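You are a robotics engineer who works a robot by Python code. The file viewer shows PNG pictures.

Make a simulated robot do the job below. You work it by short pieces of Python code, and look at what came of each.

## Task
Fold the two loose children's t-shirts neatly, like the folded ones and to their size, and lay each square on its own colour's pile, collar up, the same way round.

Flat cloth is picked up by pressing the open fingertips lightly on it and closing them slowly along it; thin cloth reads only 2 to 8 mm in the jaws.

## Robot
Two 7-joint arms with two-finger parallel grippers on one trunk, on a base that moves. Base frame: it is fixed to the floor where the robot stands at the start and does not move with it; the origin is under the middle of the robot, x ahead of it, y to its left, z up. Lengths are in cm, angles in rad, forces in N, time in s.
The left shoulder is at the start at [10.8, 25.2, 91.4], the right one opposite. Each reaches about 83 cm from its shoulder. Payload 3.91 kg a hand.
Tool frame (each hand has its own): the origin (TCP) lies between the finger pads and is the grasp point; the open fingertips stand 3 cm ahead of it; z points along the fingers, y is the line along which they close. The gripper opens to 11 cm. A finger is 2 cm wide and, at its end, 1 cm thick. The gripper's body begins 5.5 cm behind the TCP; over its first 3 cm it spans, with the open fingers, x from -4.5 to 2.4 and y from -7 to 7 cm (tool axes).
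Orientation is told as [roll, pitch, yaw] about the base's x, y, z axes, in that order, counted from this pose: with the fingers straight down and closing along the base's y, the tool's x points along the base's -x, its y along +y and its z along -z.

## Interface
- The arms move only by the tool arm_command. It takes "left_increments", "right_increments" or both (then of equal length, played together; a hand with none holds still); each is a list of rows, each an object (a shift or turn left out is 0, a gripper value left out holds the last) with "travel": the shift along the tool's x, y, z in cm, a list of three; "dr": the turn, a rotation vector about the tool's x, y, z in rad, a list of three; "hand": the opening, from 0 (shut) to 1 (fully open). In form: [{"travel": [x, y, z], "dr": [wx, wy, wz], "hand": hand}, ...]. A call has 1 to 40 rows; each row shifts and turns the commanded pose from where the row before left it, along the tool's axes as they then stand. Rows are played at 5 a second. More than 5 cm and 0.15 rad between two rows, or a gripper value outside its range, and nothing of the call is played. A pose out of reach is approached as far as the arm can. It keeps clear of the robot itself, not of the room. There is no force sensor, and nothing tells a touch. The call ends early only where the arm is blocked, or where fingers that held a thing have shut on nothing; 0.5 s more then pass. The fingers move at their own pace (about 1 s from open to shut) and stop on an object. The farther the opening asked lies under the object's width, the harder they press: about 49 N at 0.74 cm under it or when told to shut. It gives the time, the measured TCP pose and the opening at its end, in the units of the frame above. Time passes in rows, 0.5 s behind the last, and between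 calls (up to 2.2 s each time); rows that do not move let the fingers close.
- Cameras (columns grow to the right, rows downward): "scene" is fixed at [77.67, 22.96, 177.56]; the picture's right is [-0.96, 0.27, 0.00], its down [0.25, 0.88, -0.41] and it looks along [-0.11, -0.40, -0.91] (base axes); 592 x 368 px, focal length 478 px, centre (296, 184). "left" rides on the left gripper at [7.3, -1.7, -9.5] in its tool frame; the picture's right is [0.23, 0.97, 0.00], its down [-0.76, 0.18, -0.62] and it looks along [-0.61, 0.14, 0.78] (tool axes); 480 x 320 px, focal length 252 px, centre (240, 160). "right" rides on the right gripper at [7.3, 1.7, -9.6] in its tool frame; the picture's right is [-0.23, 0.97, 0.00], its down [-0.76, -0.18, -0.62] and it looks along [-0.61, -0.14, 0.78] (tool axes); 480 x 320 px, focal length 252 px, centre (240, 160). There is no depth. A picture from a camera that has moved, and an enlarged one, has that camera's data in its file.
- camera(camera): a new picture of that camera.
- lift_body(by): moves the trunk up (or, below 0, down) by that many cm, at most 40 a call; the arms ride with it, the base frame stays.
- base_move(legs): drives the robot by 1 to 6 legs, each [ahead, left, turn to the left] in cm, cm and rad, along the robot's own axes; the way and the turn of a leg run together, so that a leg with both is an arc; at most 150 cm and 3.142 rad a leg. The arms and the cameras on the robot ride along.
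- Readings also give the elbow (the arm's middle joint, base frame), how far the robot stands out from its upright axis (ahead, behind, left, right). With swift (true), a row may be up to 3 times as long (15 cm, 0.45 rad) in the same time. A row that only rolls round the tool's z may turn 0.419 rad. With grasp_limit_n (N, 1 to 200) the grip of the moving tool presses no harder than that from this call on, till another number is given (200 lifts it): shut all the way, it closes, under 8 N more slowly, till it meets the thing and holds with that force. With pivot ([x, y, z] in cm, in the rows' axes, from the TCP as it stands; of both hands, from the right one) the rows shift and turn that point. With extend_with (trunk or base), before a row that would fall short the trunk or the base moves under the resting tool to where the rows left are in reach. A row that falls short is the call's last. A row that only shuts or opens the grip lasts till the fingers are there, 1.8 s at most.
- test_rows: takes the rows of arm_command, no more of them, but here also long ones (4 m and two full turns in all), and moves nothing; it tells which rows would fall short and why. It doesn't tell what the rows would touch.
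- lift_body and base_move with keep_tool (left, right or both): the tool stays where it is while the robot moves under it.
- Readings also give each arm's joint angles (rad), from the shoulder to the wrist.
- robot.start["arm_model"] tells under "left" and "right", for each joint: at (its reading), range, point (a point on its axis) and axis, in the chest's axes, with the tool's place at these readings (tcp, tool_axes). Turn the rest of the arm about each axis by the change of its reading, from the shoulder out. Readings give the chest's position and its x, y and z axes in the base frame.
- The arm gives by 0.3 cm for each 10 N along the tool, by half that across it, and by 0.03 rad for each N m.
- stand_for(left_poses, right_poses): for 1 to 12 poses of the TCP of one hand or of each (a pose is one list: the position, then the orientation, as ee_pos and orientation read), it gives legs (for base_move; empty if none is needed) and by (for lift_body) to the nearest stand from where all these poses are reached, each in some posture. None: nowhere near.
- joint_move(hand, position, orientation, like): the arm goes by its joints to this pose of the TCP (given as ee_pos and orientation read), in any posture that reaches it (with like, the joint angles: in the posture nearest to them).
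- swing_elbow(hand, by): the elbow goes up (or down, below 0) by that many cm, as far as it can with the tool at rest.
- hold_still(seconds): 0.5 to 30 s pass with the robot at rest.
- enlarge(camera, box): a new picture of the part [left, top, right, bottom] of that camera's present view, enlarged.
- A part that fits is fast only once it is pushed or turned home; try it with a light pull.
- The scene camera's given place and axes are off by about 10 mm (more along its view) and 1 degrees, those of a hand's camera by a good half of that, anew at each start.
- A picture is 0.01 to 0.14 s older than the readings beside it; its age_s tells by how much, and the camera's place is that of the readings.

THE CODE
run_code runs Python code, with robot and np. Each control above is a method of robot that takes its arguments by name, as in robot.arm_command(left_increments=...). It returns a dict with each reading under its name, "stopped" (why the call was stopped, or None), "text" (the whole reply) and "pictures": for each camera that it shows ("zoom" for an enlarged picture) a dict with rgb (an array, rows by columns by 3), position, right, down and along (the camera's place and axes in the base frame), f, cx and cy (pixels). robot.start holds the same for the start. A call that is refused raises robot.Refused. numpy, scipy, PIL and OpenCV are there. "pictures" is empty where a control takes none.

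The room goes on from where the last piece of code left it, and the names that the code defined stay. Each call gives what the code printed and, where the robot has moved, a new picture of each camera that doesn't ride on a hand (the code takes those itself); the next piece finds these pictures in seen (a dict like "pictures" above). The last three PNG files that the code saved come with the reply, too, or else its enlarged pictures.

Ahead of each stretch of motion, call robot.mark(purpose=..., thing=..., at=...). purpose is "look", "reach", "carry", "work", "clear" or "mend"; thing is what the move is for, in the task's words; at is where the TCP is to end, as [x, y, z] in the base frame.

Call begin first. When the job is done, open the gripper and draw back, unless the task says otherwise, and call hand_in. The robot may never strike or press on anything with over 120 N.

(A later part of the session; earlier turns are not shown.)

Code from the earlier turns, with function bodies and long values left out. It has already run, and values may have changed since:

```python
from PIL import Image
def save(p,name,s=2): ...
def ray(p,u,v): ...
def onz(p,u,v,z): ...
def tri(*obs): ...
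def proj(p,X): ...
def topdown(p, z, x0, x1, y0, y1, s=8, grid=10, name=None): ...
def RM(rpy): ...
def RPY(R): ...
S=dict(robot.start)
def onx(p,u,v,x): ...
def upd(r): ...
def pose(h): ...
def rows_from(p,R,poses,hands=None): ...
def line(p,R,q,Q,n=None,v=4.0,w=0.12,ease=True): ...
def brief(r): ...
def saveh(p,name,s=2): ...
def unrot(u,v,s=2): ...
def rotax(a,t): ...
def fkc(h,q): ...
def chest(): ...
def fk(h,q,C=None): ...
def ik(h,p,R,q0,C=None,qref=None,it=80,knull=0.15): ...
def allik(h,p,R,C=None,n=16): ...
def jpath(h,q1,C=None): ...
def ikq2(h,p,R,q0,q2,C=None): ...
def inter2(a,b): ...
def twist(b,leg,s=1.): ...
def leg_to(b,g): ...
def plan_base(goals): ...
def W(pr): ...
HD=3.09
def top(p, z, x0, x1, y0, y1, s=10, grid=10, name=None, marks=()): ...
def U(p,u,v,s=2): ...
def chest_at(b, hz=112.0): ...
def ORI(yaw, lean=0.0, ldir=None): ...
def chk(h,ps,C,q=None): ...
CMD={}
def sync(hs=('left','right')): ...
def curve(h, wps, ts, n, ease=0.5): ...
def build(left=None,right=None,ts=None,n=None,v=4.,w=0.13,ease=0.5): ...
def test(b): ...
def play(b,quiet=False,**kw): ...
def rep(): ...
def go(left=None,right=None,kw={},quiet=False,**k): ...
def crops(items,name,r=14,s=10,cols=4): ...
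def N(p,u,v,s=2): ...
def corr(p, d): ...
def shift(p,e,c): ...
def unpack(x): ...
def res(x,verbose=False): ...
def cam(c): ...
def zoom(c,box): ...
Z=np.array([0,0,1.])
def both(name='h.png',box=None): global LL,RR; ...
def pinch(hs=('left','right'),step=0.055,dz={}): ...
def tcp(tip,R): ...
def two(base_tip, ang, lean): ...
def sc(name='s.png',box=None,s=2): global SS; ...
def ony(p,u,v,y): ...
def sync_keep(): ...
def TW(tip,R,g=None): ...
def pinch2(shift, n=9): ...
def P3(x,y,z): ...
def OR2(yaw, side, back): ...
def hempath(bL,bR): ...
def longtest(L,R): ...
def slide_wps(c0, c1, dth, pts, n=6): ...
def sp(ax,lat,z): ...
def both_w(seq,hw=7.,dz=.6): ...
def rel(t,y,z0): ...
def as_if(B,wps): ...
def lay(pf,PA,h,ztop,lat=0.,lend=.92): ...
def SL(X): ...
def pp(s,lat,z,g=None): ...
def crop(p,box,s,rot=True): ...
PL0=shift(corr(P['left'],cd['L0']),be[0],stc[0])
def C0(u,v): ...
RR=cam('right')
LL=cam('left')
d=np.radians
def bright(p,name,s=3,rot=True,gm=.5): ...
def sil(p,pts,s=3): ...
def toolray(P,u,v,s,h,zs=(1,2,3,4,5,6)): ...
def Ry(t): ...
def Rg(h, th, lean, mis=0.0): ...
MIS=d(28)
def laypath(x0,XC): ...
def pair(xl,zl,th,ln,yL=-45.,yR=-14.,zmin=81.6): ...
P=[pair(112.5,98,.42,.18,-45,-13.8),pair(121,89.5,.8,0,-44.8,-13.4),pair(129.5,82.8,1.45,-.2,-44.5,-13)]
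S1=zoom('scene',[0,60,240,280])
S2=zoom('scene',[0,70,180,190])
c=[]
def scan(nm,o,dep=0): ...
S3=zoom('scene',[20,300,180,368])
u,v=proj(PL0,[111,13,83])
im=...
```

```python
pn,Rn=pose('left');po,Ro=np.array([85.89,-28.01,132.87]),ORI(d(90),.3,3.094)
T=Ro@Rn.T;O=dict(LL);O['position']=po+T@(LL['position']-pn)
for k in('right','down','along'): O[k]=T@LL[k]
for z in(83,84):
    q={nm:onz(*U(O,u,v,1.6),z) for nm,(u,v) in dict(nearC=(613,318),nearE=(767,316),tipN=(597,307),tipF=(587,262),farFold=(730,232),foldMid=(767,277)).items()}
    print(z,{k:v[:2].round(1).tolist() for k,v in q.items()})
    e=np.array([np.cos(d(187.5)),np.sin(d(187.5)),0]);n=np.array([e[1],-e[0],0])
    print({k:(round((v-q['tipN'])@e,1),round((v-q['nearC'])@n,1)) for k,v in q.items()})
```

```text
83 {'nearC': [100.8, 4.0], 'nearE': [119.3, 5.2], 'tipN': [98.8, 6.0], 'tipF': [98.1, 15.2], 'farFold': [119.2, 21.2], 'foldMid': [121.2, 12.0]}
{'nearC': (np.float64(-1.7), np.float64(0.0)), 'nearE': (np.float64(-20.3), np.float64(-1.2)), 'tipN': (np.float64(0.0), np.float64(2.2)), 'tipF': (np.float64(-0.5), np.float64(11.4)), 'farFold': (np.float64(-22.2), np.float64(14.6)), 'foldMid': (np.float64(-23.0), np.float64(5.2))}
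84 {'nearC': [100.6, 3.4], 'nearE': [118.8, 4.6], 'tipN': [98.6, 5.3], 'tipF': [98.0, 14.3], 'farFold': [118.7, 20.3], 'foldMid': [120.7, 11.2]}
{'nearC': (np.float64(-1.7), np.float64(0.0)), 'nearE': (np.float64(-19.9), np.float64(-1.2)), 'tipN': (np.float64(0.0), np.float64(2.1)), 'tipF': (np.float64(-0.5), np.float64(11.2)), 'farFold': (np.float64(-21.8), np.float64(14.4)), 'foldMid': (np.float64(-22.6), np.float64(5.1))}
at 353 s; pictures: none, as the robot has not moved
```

```python
Lw=[TW(P3(x,-44.5,z),Rg('left',th,ln,MIS)) for x,z,th,ln in[(126.3,89,.8,-.15),(117,93,0,-.1),(108.5,89.6,-.8,-.2),(103.7,82.2,-1.45,-.3)]]
Rw=[TW(P3(x,-13,z),Rg('right',th,ln)) for x,z,th,ln in[(119.6,83.9,.8,0),(116.8,85,0,-.05),(114,84,-.8,-.2),(112.7,82.1,-1.45,-.3)]]
robot.mark(purpose='work',thing='orange t-shirt',at=[float(a) for a in Lw[-1][0]])
go(Lw,Rw,v=2.8,w=.11)
both('h.png')
S1=zoom('scene',[0,60,240,290]);top(S1,80.6,75,135,-65,-5,16,5,'t.png')
S2=zoom('scene',[0,70,240,290]);save(S2,'s2.png',2)
```

```text
18 rows: every row is in reach
left [102.98 -43.84  85.08] off [0.02 0.08 0.03] rot [ 0.001  0.002 -0.   ] w 0.25 q [ 2.11  0.44 -1.89  1.31  1.76 -1.6  -1.15]
right [111.83 -13.04  84.95] off [ 0.02 -0.04 -0.02] rot [-0.     0.003  0.002] w 0.25 q [ 1.93  0.46 -1.61  1.58  1.7  -1.61 -0.5 ]
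t 357.2 chest [153.86, -26.56, 112.21]
at 357 s; pictures: scene, h.png, t.png, s2.png
```

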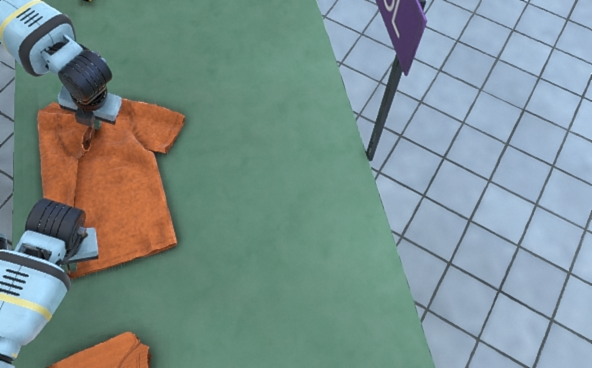

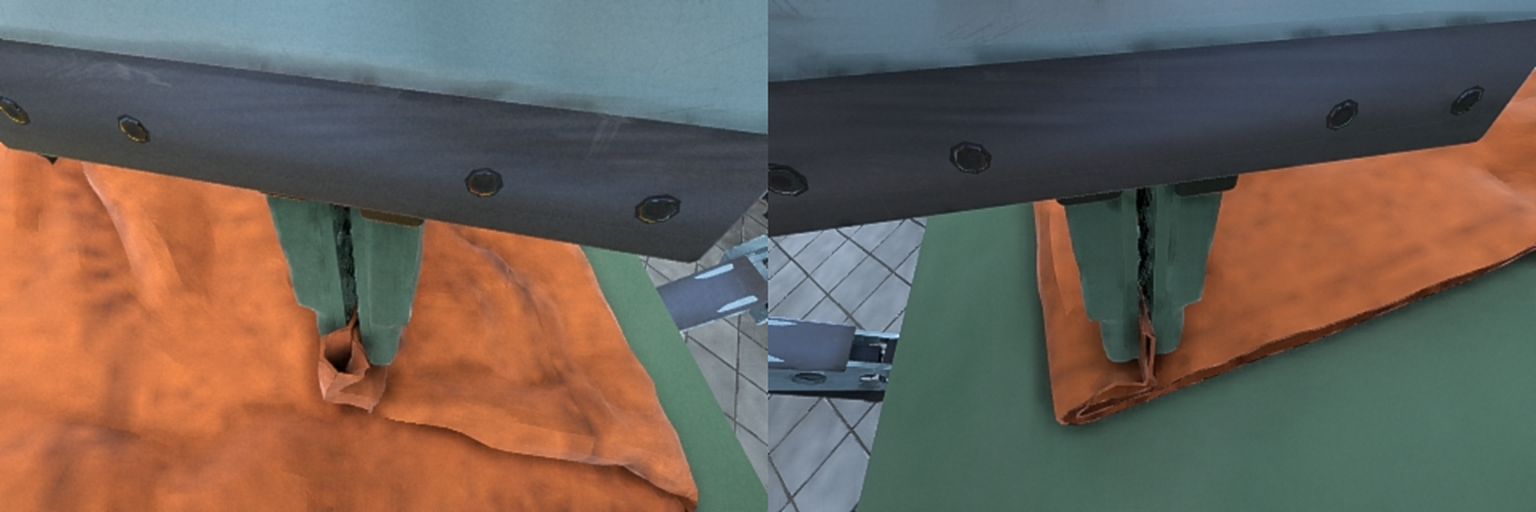

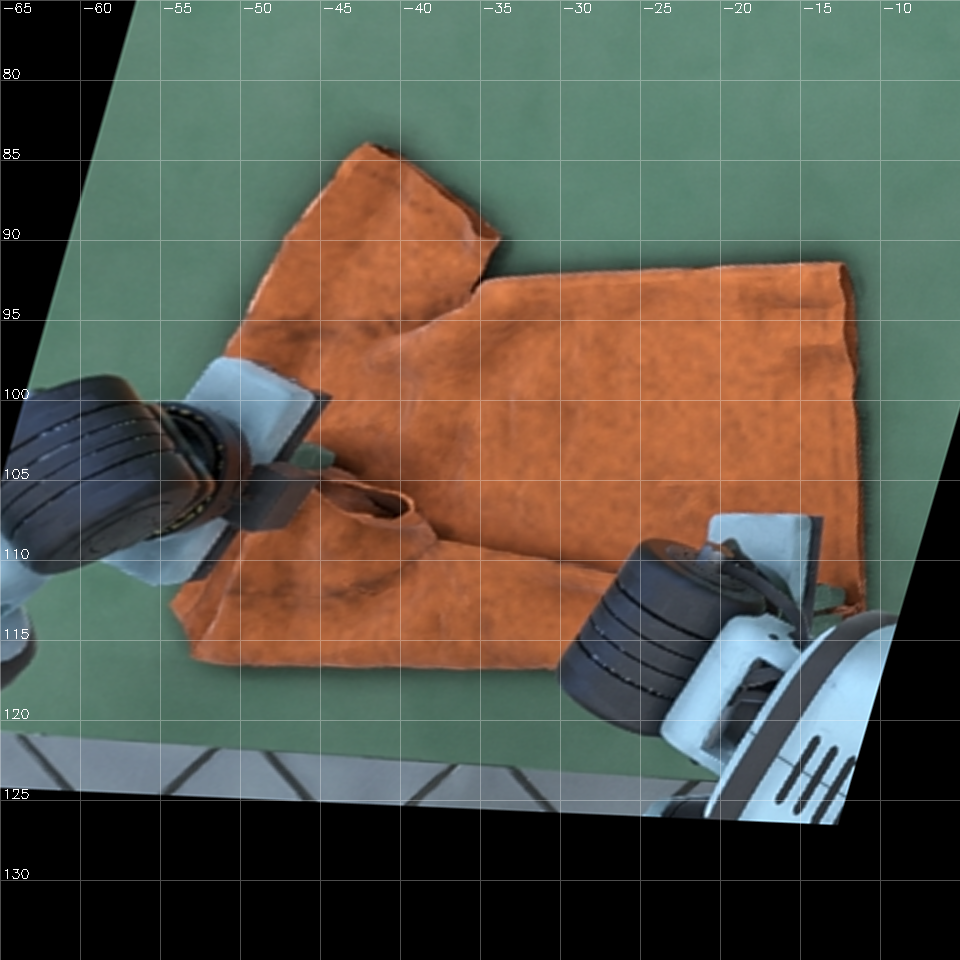

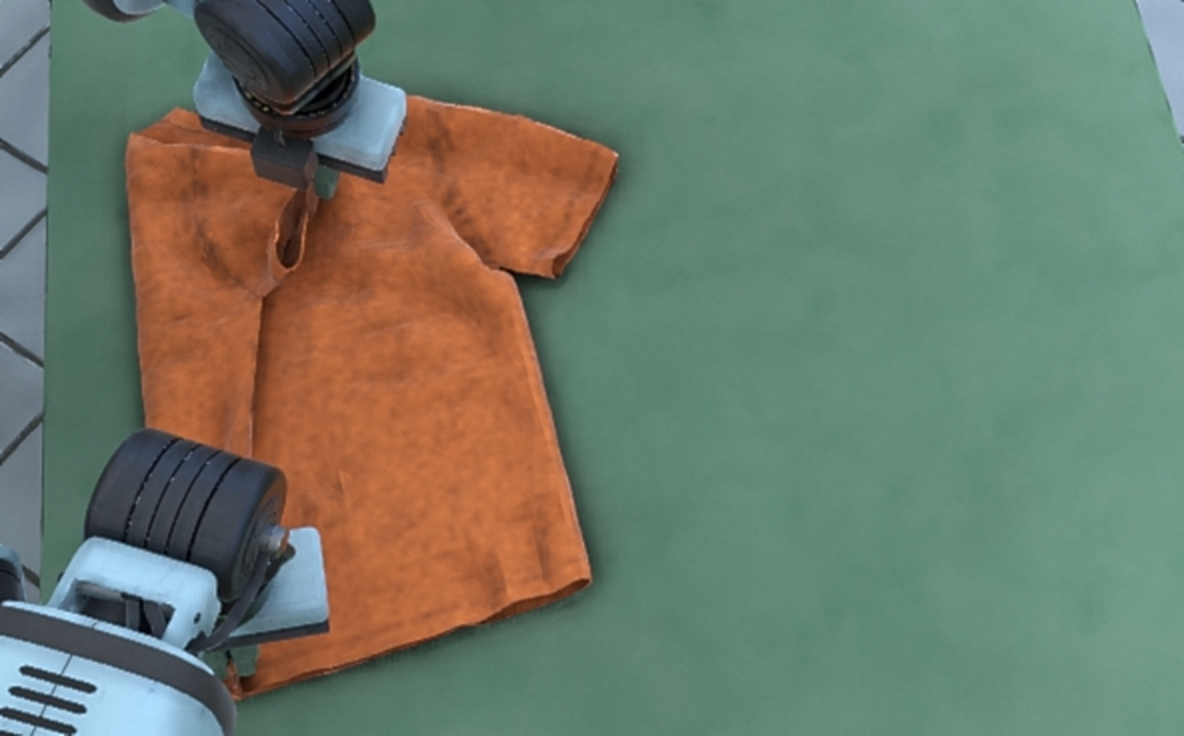

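```python
print(onz(*U(RR,1060-768,418,1.6),80.5),onz(*U(RR,1038-768,260,1.6),80.6),onz(*U(LL,695,500,1.6),80.6))
pl_,Rl=CMD['left'];pr_,Rr=CMD['right']
dl=P3(np.cos(d(158)),np.sin(d(158)),0);dr=P3(-1,0,0)
tl=pl_+3*Rl[:,2];tr=pr_+3*Rr[:,2]
Rl2=ORI(d(66),.1,0);Rr2=ORI(d(270),.1,0)
Lw=[TW(tl+1.3*dl+.2*Z,Rl,.3),TW(tl+4*dl+.2*Z,Rl2,.33),TW(tl+6.5*dl+.4*Z,Rl2,.35),TW(tl+9*dl+7*Z,ORI(d(70)),.38)]
Rw=[TW(tr+1.3*dr+.2*Z,Rr,.3),TW(tr+4*dr+.2*Z,Rr2,.33),TW(tr+6.5*dr+.4*Z,Rr2,.35),TW(tr+9*dr+7*Z,ORI(d(270)),.38)]
robot.mark(purpose='clear',thing='orange t-shirt',at=[float(a) for a in Lw[-1][0]])
go(Lw,Rw,ts=[.3,.52,.72,1],n=14,ease=.2)
both('h.png')
S1=zoom('scene',[0,60,240,290]);top(S1,80.6,75,135,-65,-5,16,5,'t.png')
S2=zoom('scene',[0,70,240,290]);save(S2,'s2.png',2)
```

```text
[116.52067087 -11.56621279  80.5       ] [116.97516146 -19.04074839  80.6       ] [116.48295592 -52.44479709  80.6       ]
14 rows: every row is in reach
left [ 95.42 -41.05  92.22] off [0.06 0.08 0.02] rot [0.001 0.002 0.002] w 4.05 q [ 2.2   0.42 -1.8   1.19  1.74 -1.45 -1.12]
right [103.74 -13.07  92.07] off [ 0.04 -0.07 -0.03] rot [0.002 0.    0.002] w 4.14 q [ 2.07  0.43 -1.56  1.5   1.56 -1.58 -0.56]
t 360.4 chest [153.84, -26.53, 112.05]
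at 360 s; pictures: scene, h.png, t.png, s2.png
```

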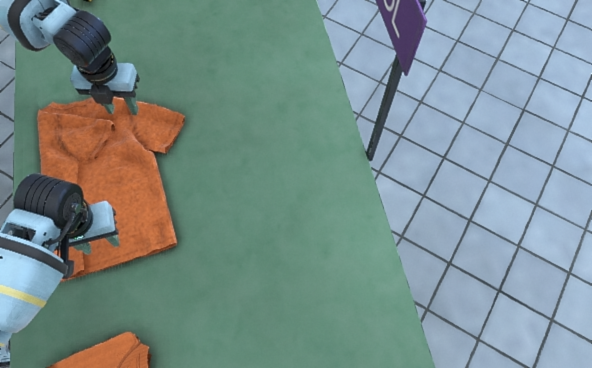

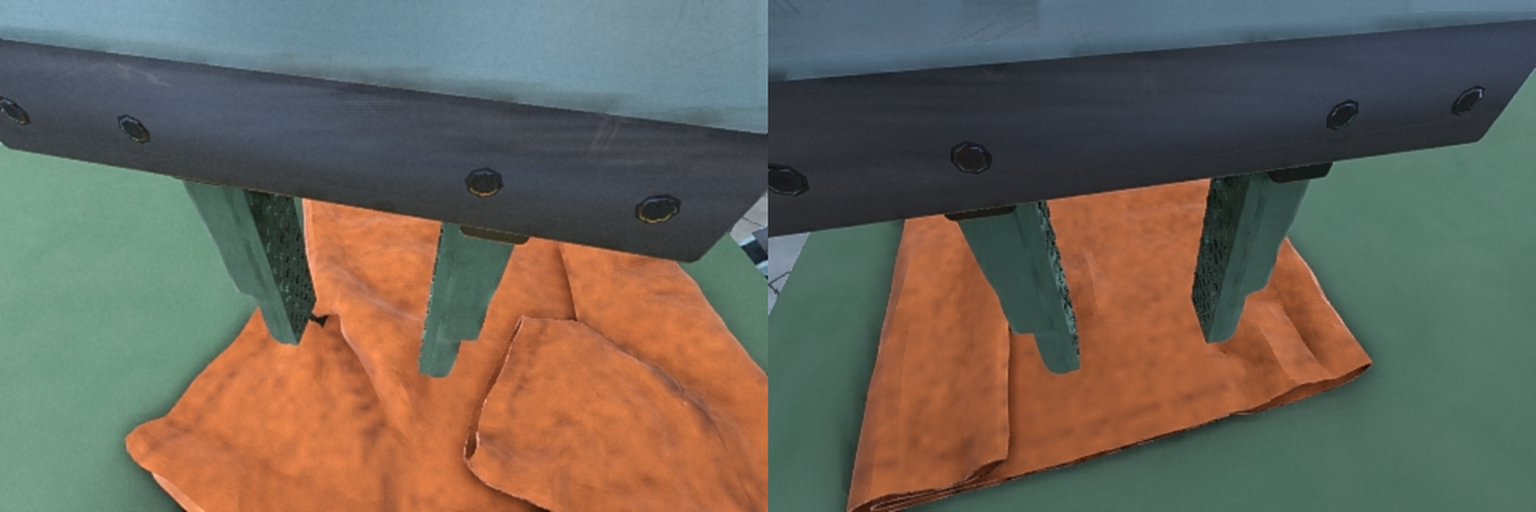

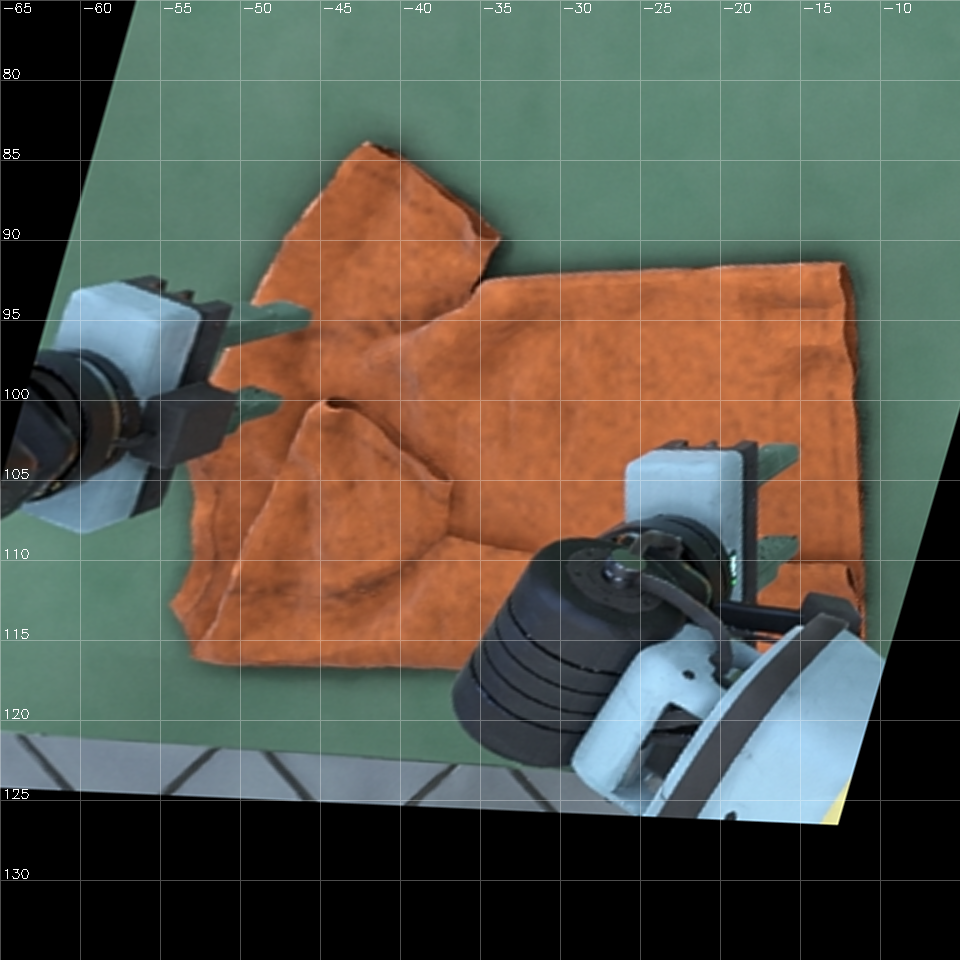

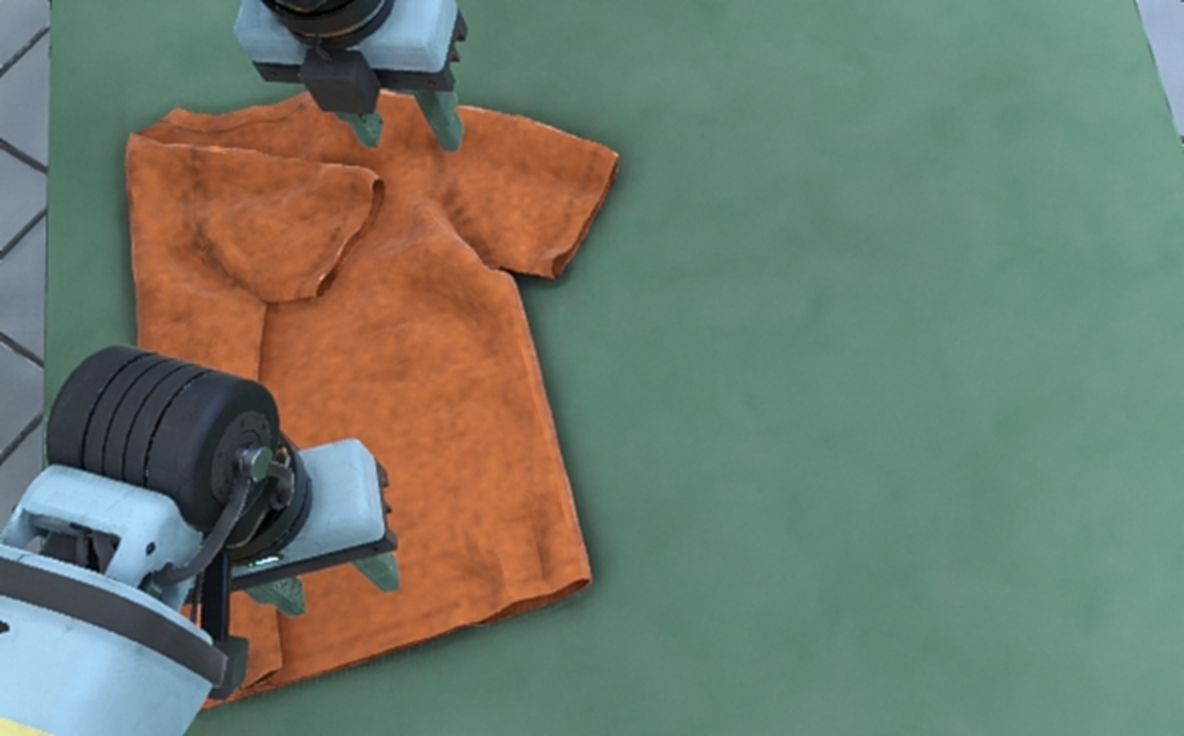

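```python
b=np.array(S['robot x, y, heading'])
robot.mark(purpose='reach',thing='orange t-shirt sleeve and hem corner',at=[87.65,-41.8,83])
r=upd(robot.base_move(legs=[leg_to(b,[149.5,-28,HD])]));print(r['stopped']);sync();rep();print(S['robot x, y, heading'])
PLg,PRg=P3(87.65,-41.8,83.0),P3(94.15,-14.6,83.55);RLg,RRg=ORI(d(90)),ORI(d(270))
go([(PLg+3.2*Z,RLg,.33)],[(PRg+3.2*Z,RRg,.31)],v=3)
both('h.png',[90,0,390,200])
ims=[top(LL,80.5,78,98,-52,-32,30,2,None,[PLg]),top(RR,80.5,84,104,-26,-6,30,2,None,[PRg])];Image.fromarray(np.hstack(ims)).save('t.png')
```

```text
None
left [ 86.27 -42.21  92.17] off [0. 0. 0.] rot [0. 0. 0.] w 4.05 q [ 2.2   0.42 -1.8   1.19  1.74 -1.45 -1.12]
right [ 94.51 -14.13  92.1 ] off [0. 0. 0.] rot [0. 0. 0.] w 4.14 q [ 2.07  0.43 -1.56  1.49  1.56 -1.58 -0.56]
t 361.8 chest [144.65, -27.51, 112.06]
[149.72, -28.03, 3.09]
4 rows: every row is in reach
left [ 87.72 -41.77  86.27] off [0.07 0.03 0.07] rot [-0.002 -0.     0.003] w 3.74 q [ 2.12  0.44 -1.83  1.25  1.68 -1.35 -0.72]
right [ 94.24 -14.62  86.76] off [ 0.09 -0.02  0.01] rot [0.    0.    0.002] w 3.53 q [ 1.98  0.4  -1.59  1.46  1.49 -1.51 -0.57]
t 363.0 chest [144.7, -27.5, 112.07]
at 363 s; pictures: scene, h.png, t.png
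```

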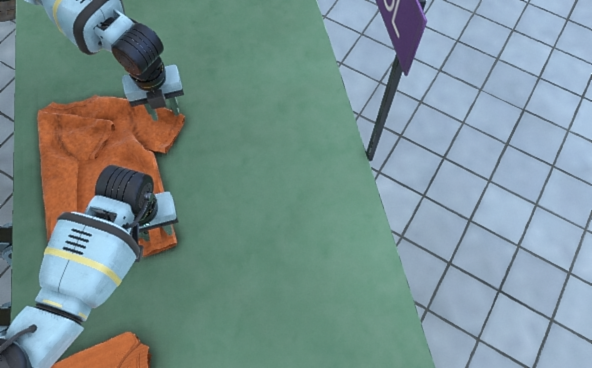

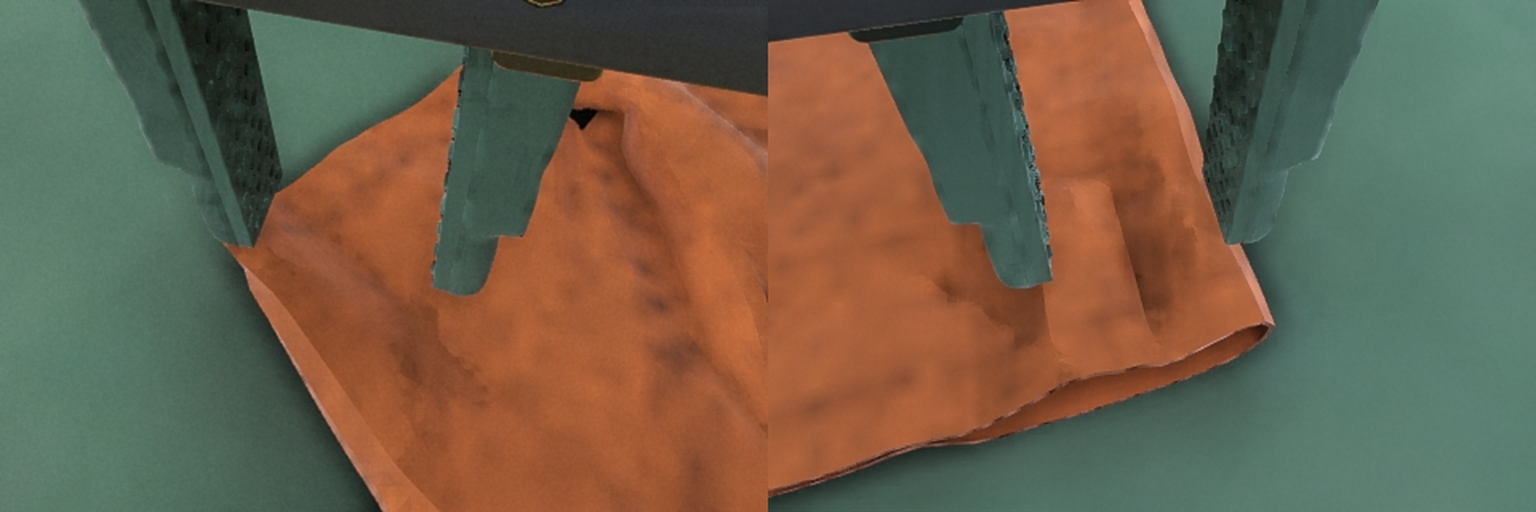

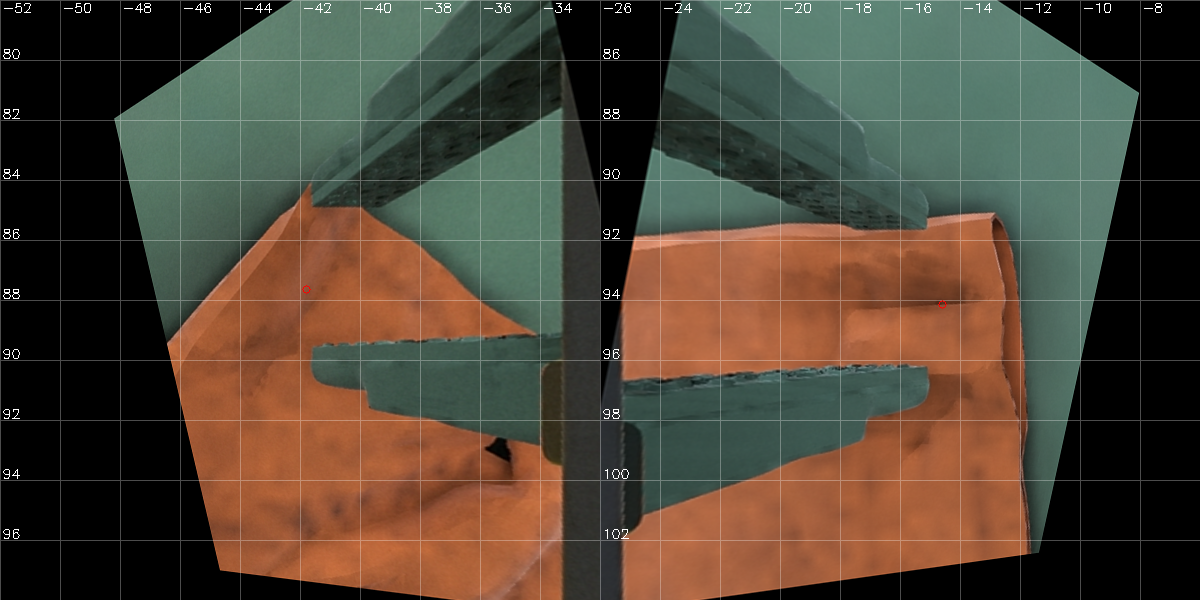

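```python
PLg=P3(87.85,-41.4,82.95);PRg=P3(94.1,-14.4,83.55)
go([(PLg,RLg)],[(PRg,RRg)],n=4)
pinch2({'left':P3(1.65,0,0),'right':P3(1.55,0,0)},n=8)
both('h.png',[90,0,390,200])
```

```text
4 rows: every row is in reach
left [ 87.87 -41.4   83.28] off [0.02 0.   0.33] rot [-0.002  0.005  0.   ] w 3.46 q [ 2.08  0.42 -1.86  1.23  1.66 -1.29 -0.72]
right [ 94.11 -14.48  83.95] off [ 0.01 -0.08  0.4 ] rot [-0.003  0.004  0.002] w 3.25 q [ 1.93  0.4  -1.6   1.43  1.45 -1.46 -0.58]
t 364.3 chest [144.81, -27.52, 112.11]
left [ 89.5  -41.38  83.27] off [0.   0.02 0.32] rot [-0.     0.005  0.   ] w 0.25 q [ 2.08  0.45 -1.87  1.33  1.65 -1.29 -0.66]
right [ 95.61 -14.45  83.95] off [-0.04 -0.05  0.4 ] rot [-0.002  0.005  0.002] w 0.23 q [ 1.94  0.43 -1.62  1.51  1.45 -1.45 -0.53]
t 366.8 chest [144.79, -27.51, 112.1]
at 367 s; pictures: scene, h.png
```

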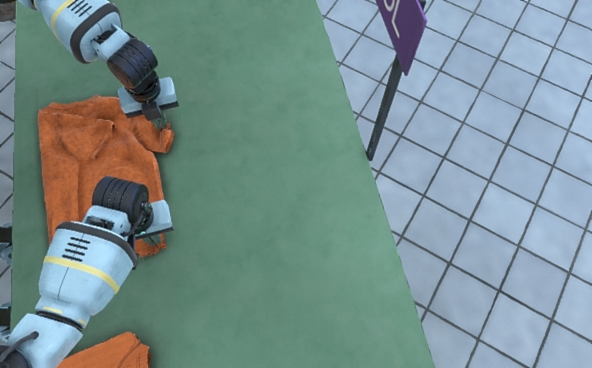

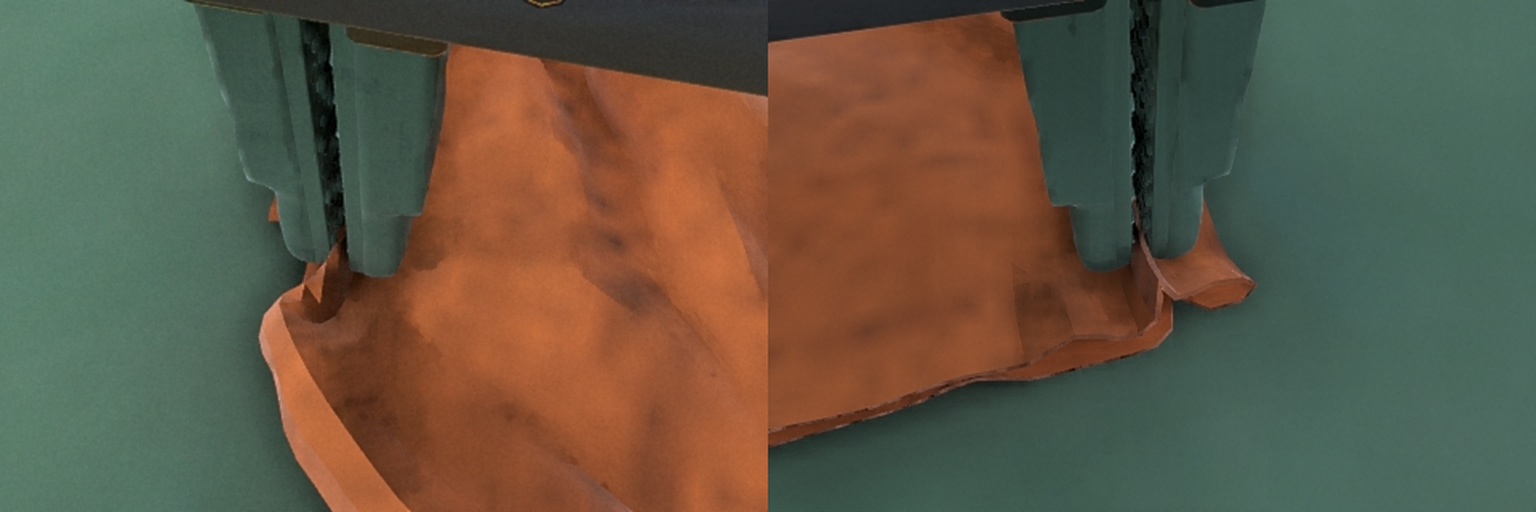

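```python
YL,YR=-43.5,-14.3
Lw=[TW(P3(88.8,-43.4,81.3),ORI(d(92)))];Rw=[TW(P3(95.65,YR,81.0),RRg)]
for (xl,zl),(xr,zr),ln in zip([(91.8,87.4),(99,90.2),(105.8,87.6),(109.0,82.6)],[(96.7,82.8),(99,83.8),(101.2,83.2),(102.2,82.2)],[0,.1,.25,.35]):
    Lw.append(TW(P3(xl,YL,zl),ORI(d(90),ln,np.pi)));Rw.append(TW(P3(xr,YR,zr),ORI(d(270),ln,np.pi)))
robot.mark(purpose='work',thing='orange t-shirt',at=[float(a) for a in Lw[-1][0]])
go(Lw,Rw,ts=[.2,.42,.62,.82,1],n=17,ease=.2)
both('h.png')
S1=zoom('scene',[0,60,240,290]);top(S1,80.8,75,135,-65,-5,16,5,'t.png')
S2=zoom('scene',[0,70,240,290]);save(S2,'s2.png',2)
```

```text
17 rows: every row is in reach
left [110.05 -43.47  85.49] off [0.02 0.03 0.07] rot [-0.    -0.004 -0.004] w 0.25 q [ 2.2   0.78 -2.01  2.44  1.   -1.34  0.23]
right [103.31 -14.36  85.07] off [ 0.08 -0.06  0.05] rot [-0.002  0.003 -0.002] w 0.23 q [ 1.96  0.6  -1.7   2.09  1.03 -1.42 -0.06]
t 370.7 chest [144.69, -27.5, 112.05]
at 371 s; pictures: scene, h.png, t.png, s2.png
```

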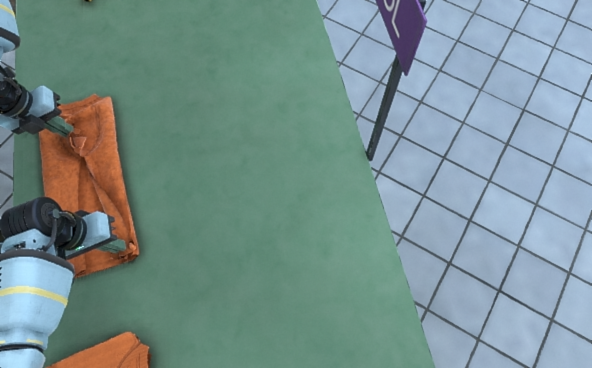

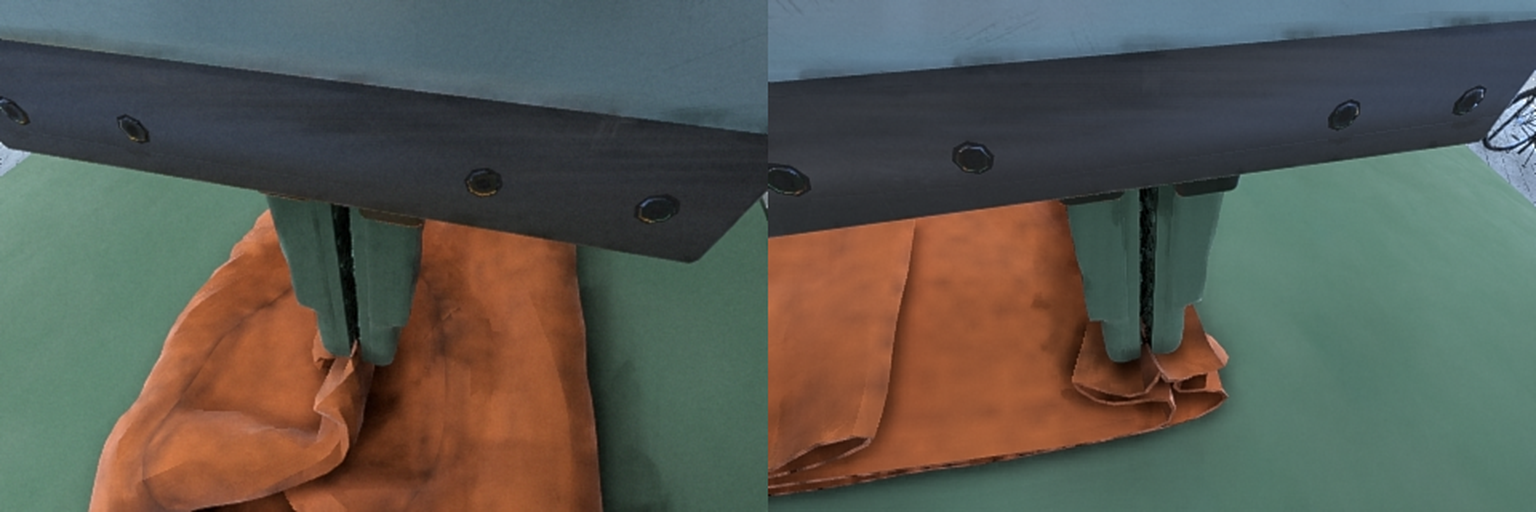

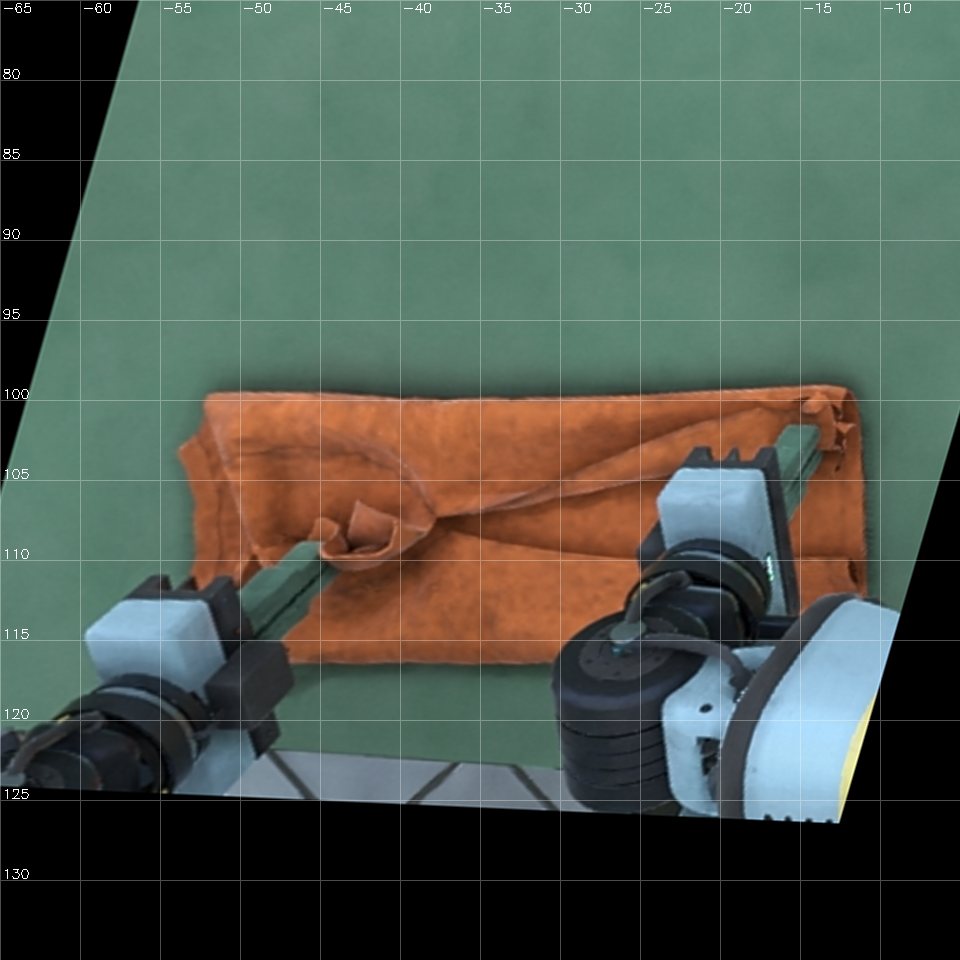

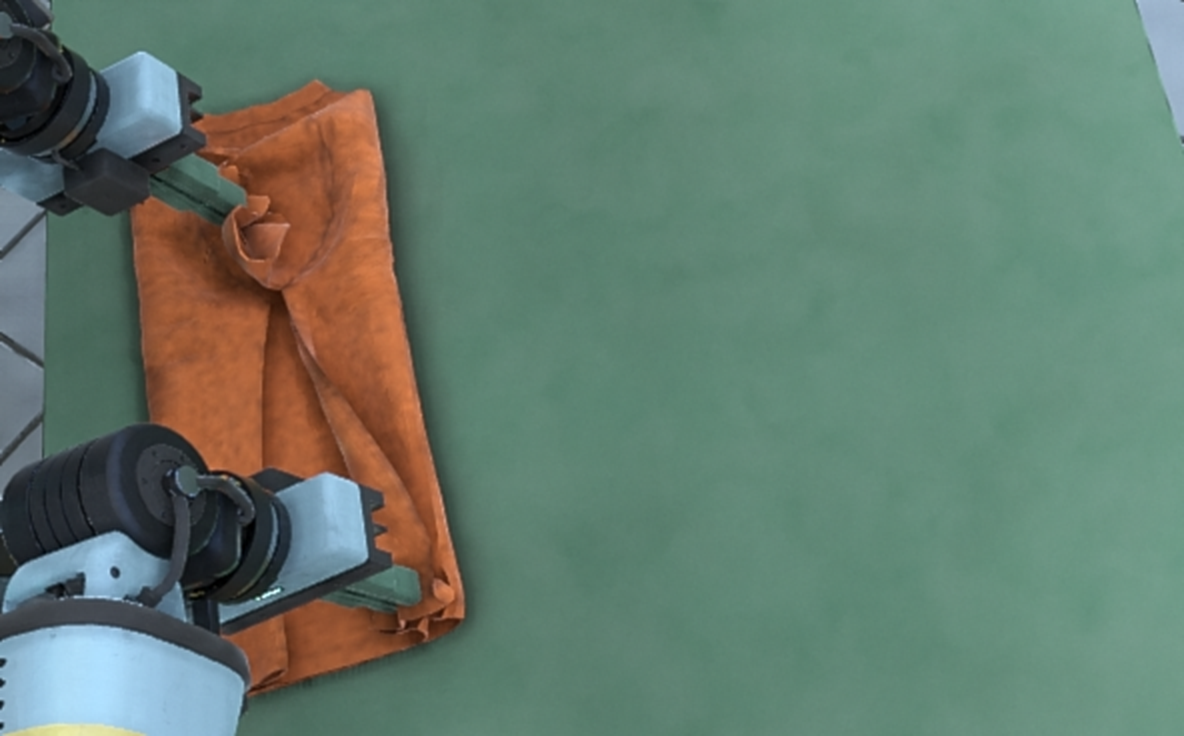

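```python
Lw=[TW(P3(107.6,-43.0,82.9),ORI(d(90),.1,np.pi),.5)];Rw=[TW(P3(101.5,-14.3,82.5),ORI(d(270),.1,np.pi),.5)]
robot.mark(purpose='clear',thing='orange t-shirt',at=[float(a) for a in Lw[-1][0]])
go(Lw,Rw,n=6)
both('h.png',[90,0,390,200])
S2=zoom('scene',[0,80,200,290]);save(S2,'s2.png',2)
```

```text
6 rows: every row is in reach
left [107.88 -43.01  85.91] off [-0.02 -0.01  0.02] rot [ 0.002  0.001 -0.002] w 5.55 q [ 2.22  0.76 -1.95  2.22  1.38 -1.28 -0.04]
right [101.88 -14.38  85.5 ] off [ 0.08 -0.08  0.01] rot [-0.002  0.001 -0.   ] w 5.53 q [ 1.96  0.55 -1.64  1.88  1.35 -1.45 -0.28]
t 372.5 chest [144.7, -27.52, 112.05]
at 373 s; pictures: scene, h.png, s2.png
```

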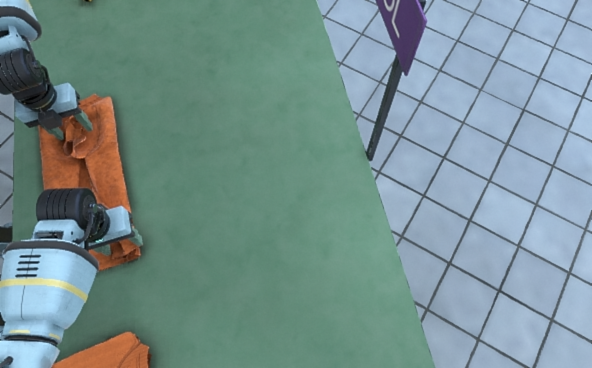

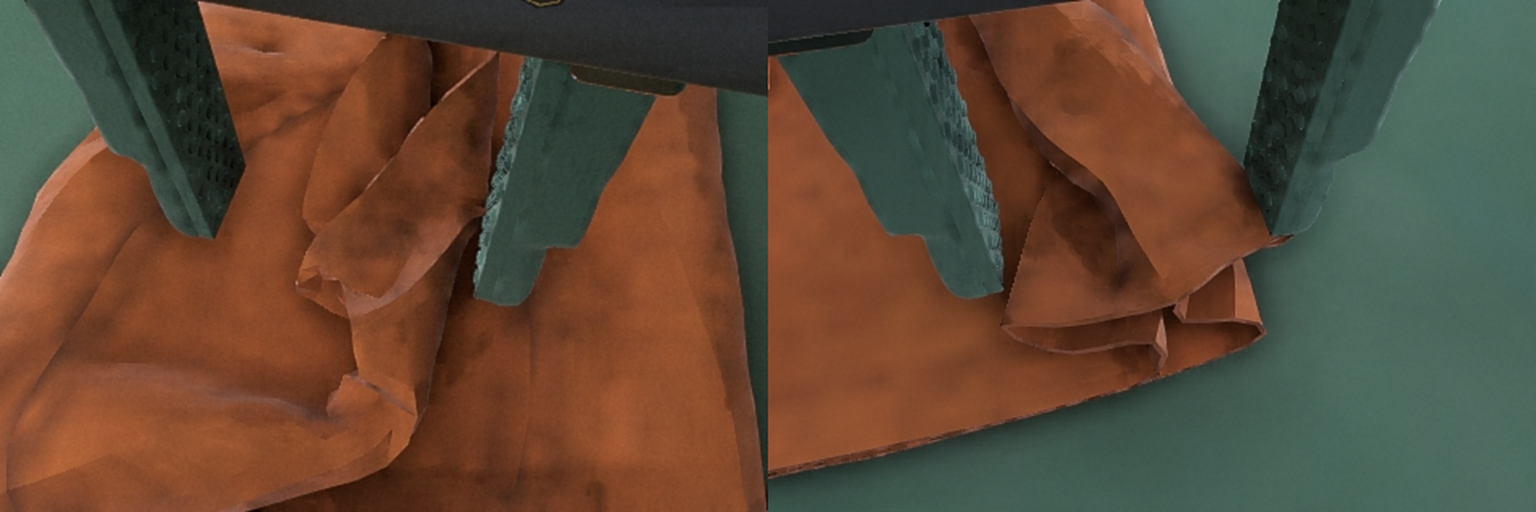

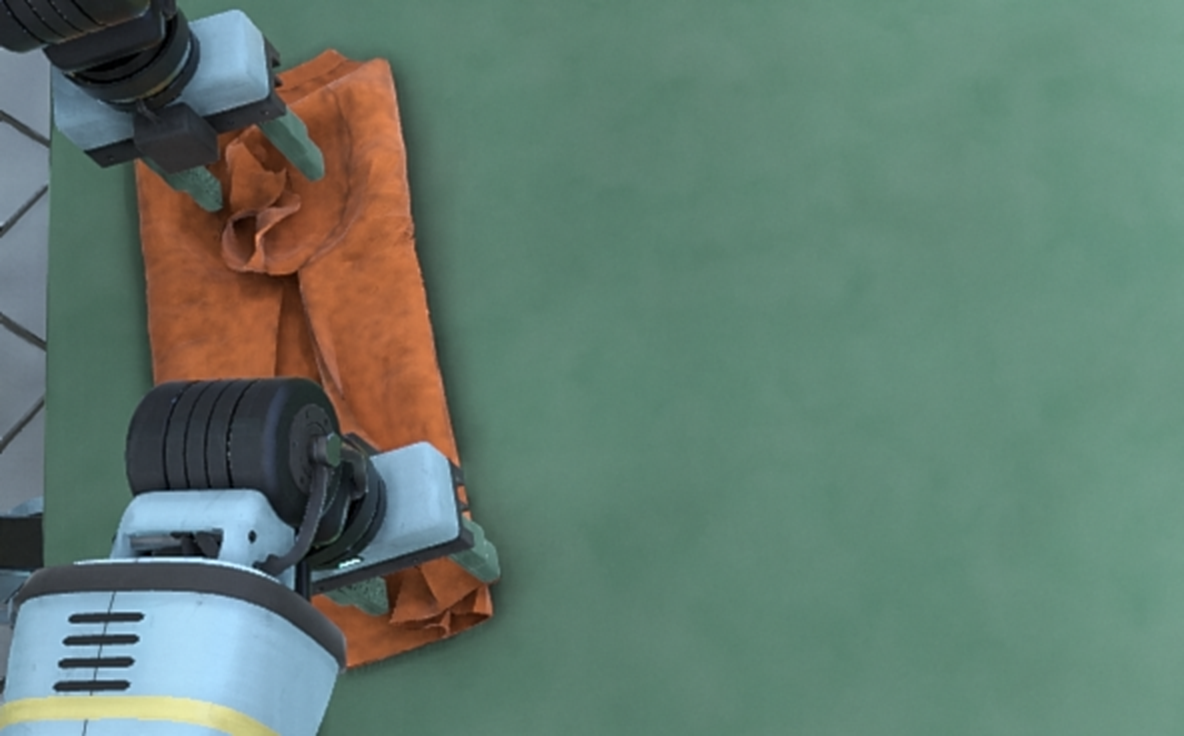

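```python
Rv=ORI(d(270));Lv=ORI(d(90))
Rw=[TW(P3(100.6,-14.4,82.5),Rv,.68),TW(P3(100.7,-14.4,81.75),Rv,.68),TW(P3(103.5,-14.4,82.1),Rv,.68),TW(P3(108,-14.4,82.2),Rv,.68),TW(P3(111.5,-14.4,82.1),Rv,.68),TW(P3(113,-14.4,88),Rv,.6)]
Lw=[TW(P3(107.6,-42.6,82.7),Lv,.5),TW(P3(108.2,-42.4,82.55),Lv,.5),TW(P3(110.5,-42.4,82.55),Lv,.5),TW(P3(114.5,-42.4,82.5),ORI(d(90),.05,0),.5),TW(P3(118,-42.4,82.3),ORI(d(90),.12,0),.5),TW(P3(118,-43,88),ORI(d(90),.15,0),.45)]
robot.mark(purpose='work',thing='orange t-shirt',at=[float(a) for a in Lw[-1][0]])
go(Lw,Rw,ts=[.16,.28,.44,.62,.78,1],n=18,ease=.1)
both('h.png',[60,0,420,240])
S1=zoom('scene',[0,60,240,290]);top(S1,80.8,75,135,-65,-5,16,5,'t.png')
S2=zoom('scene',[0,80,200,290]);save(S2,'s2.png',2)
```

```text
18 rows: every row is in reach
left [117.6  -43.02  91.02] off [ 0.05 -0.02  0.05] rot [-0.003  0.003 -0.005] w 4.94 q [ 2.3   0.8  -1.86  2.41  1.73 -1.37  0.03]
right [113.08 -14.44  90.99] off [ 0.08 -0.04 -0.01] rot [ 0.001  0.002 -0.   ] w 6.63 q [ 2.05  0.63 -1.58  2.24  1.54 -1.57 -0.01]
t 376.5 chest [144.72, -27.51, 112.07]
at 377 s; pictures: scene, h.png, t.png, s2.png
```

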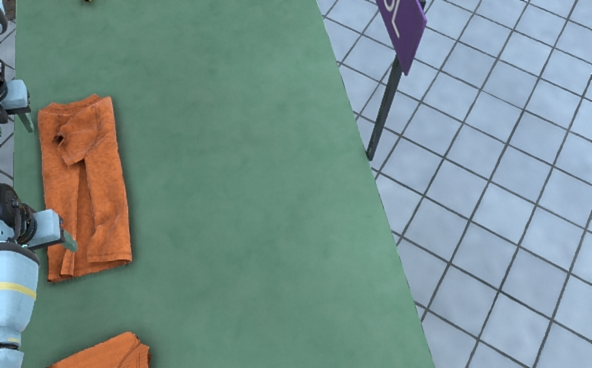

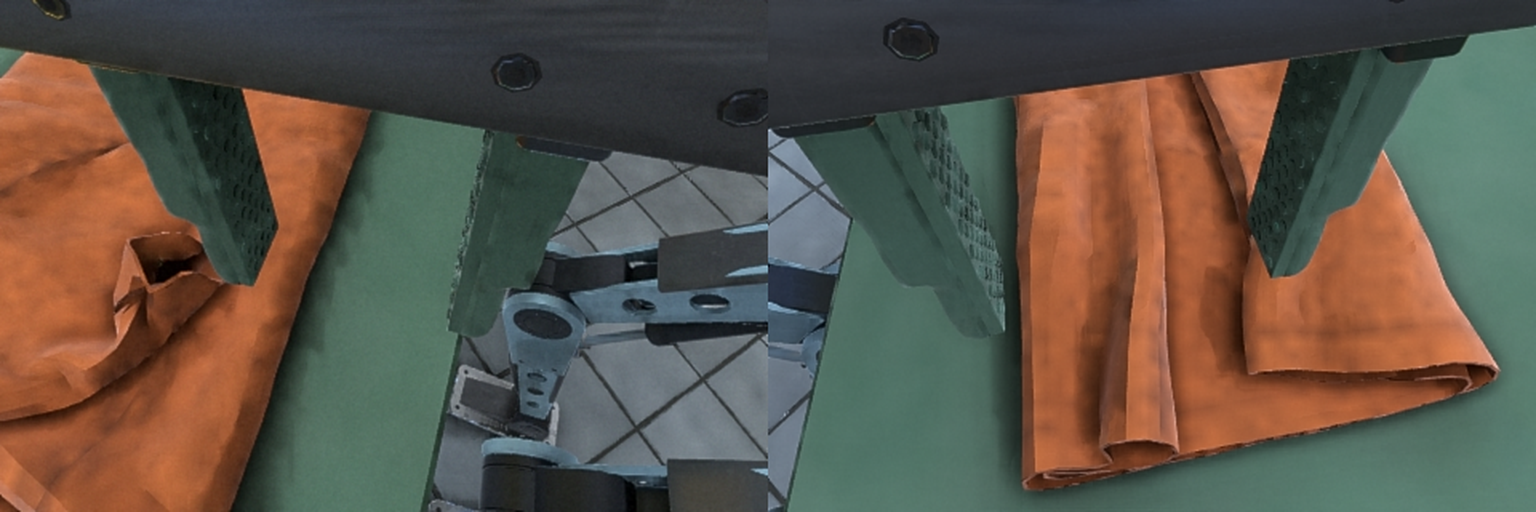

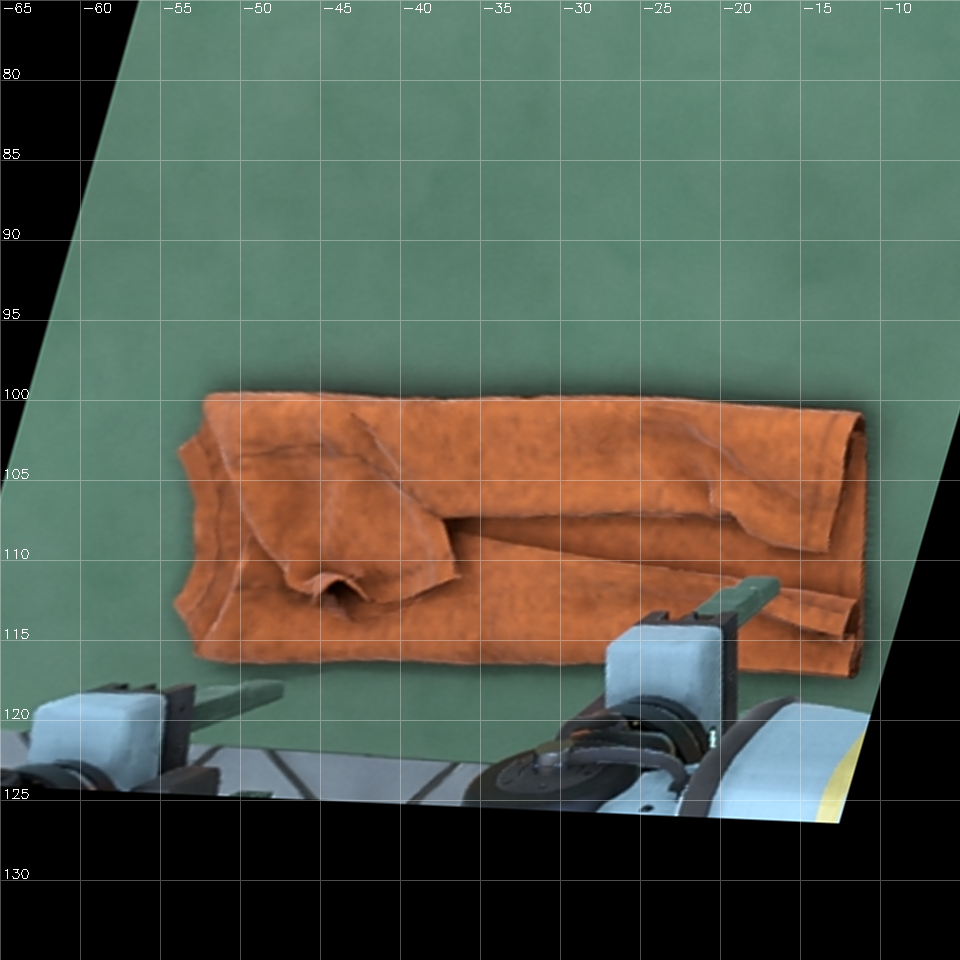

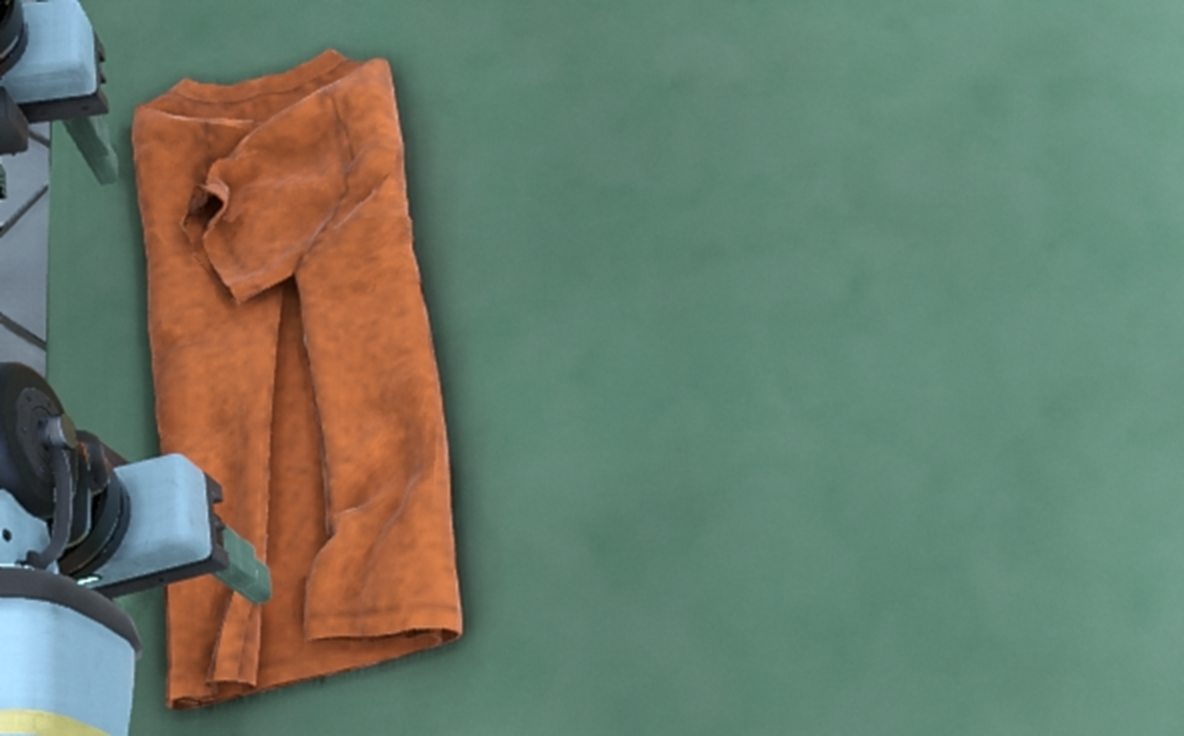

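```python
Z1=zoom('left',[250,0,420,130]);bright(Z1,'z1.png',2,True,.8)
S3=zoom('scene',[35,110,95,170]);bright(S3,'s3.png',2,False,.8)
Z2=zoom('right',[130,0,330,120]);bright(Z2,'z2.png',2,True,.8)
```

```text
at 377 s; pictures: z1.png, s3.png, z2.png
```

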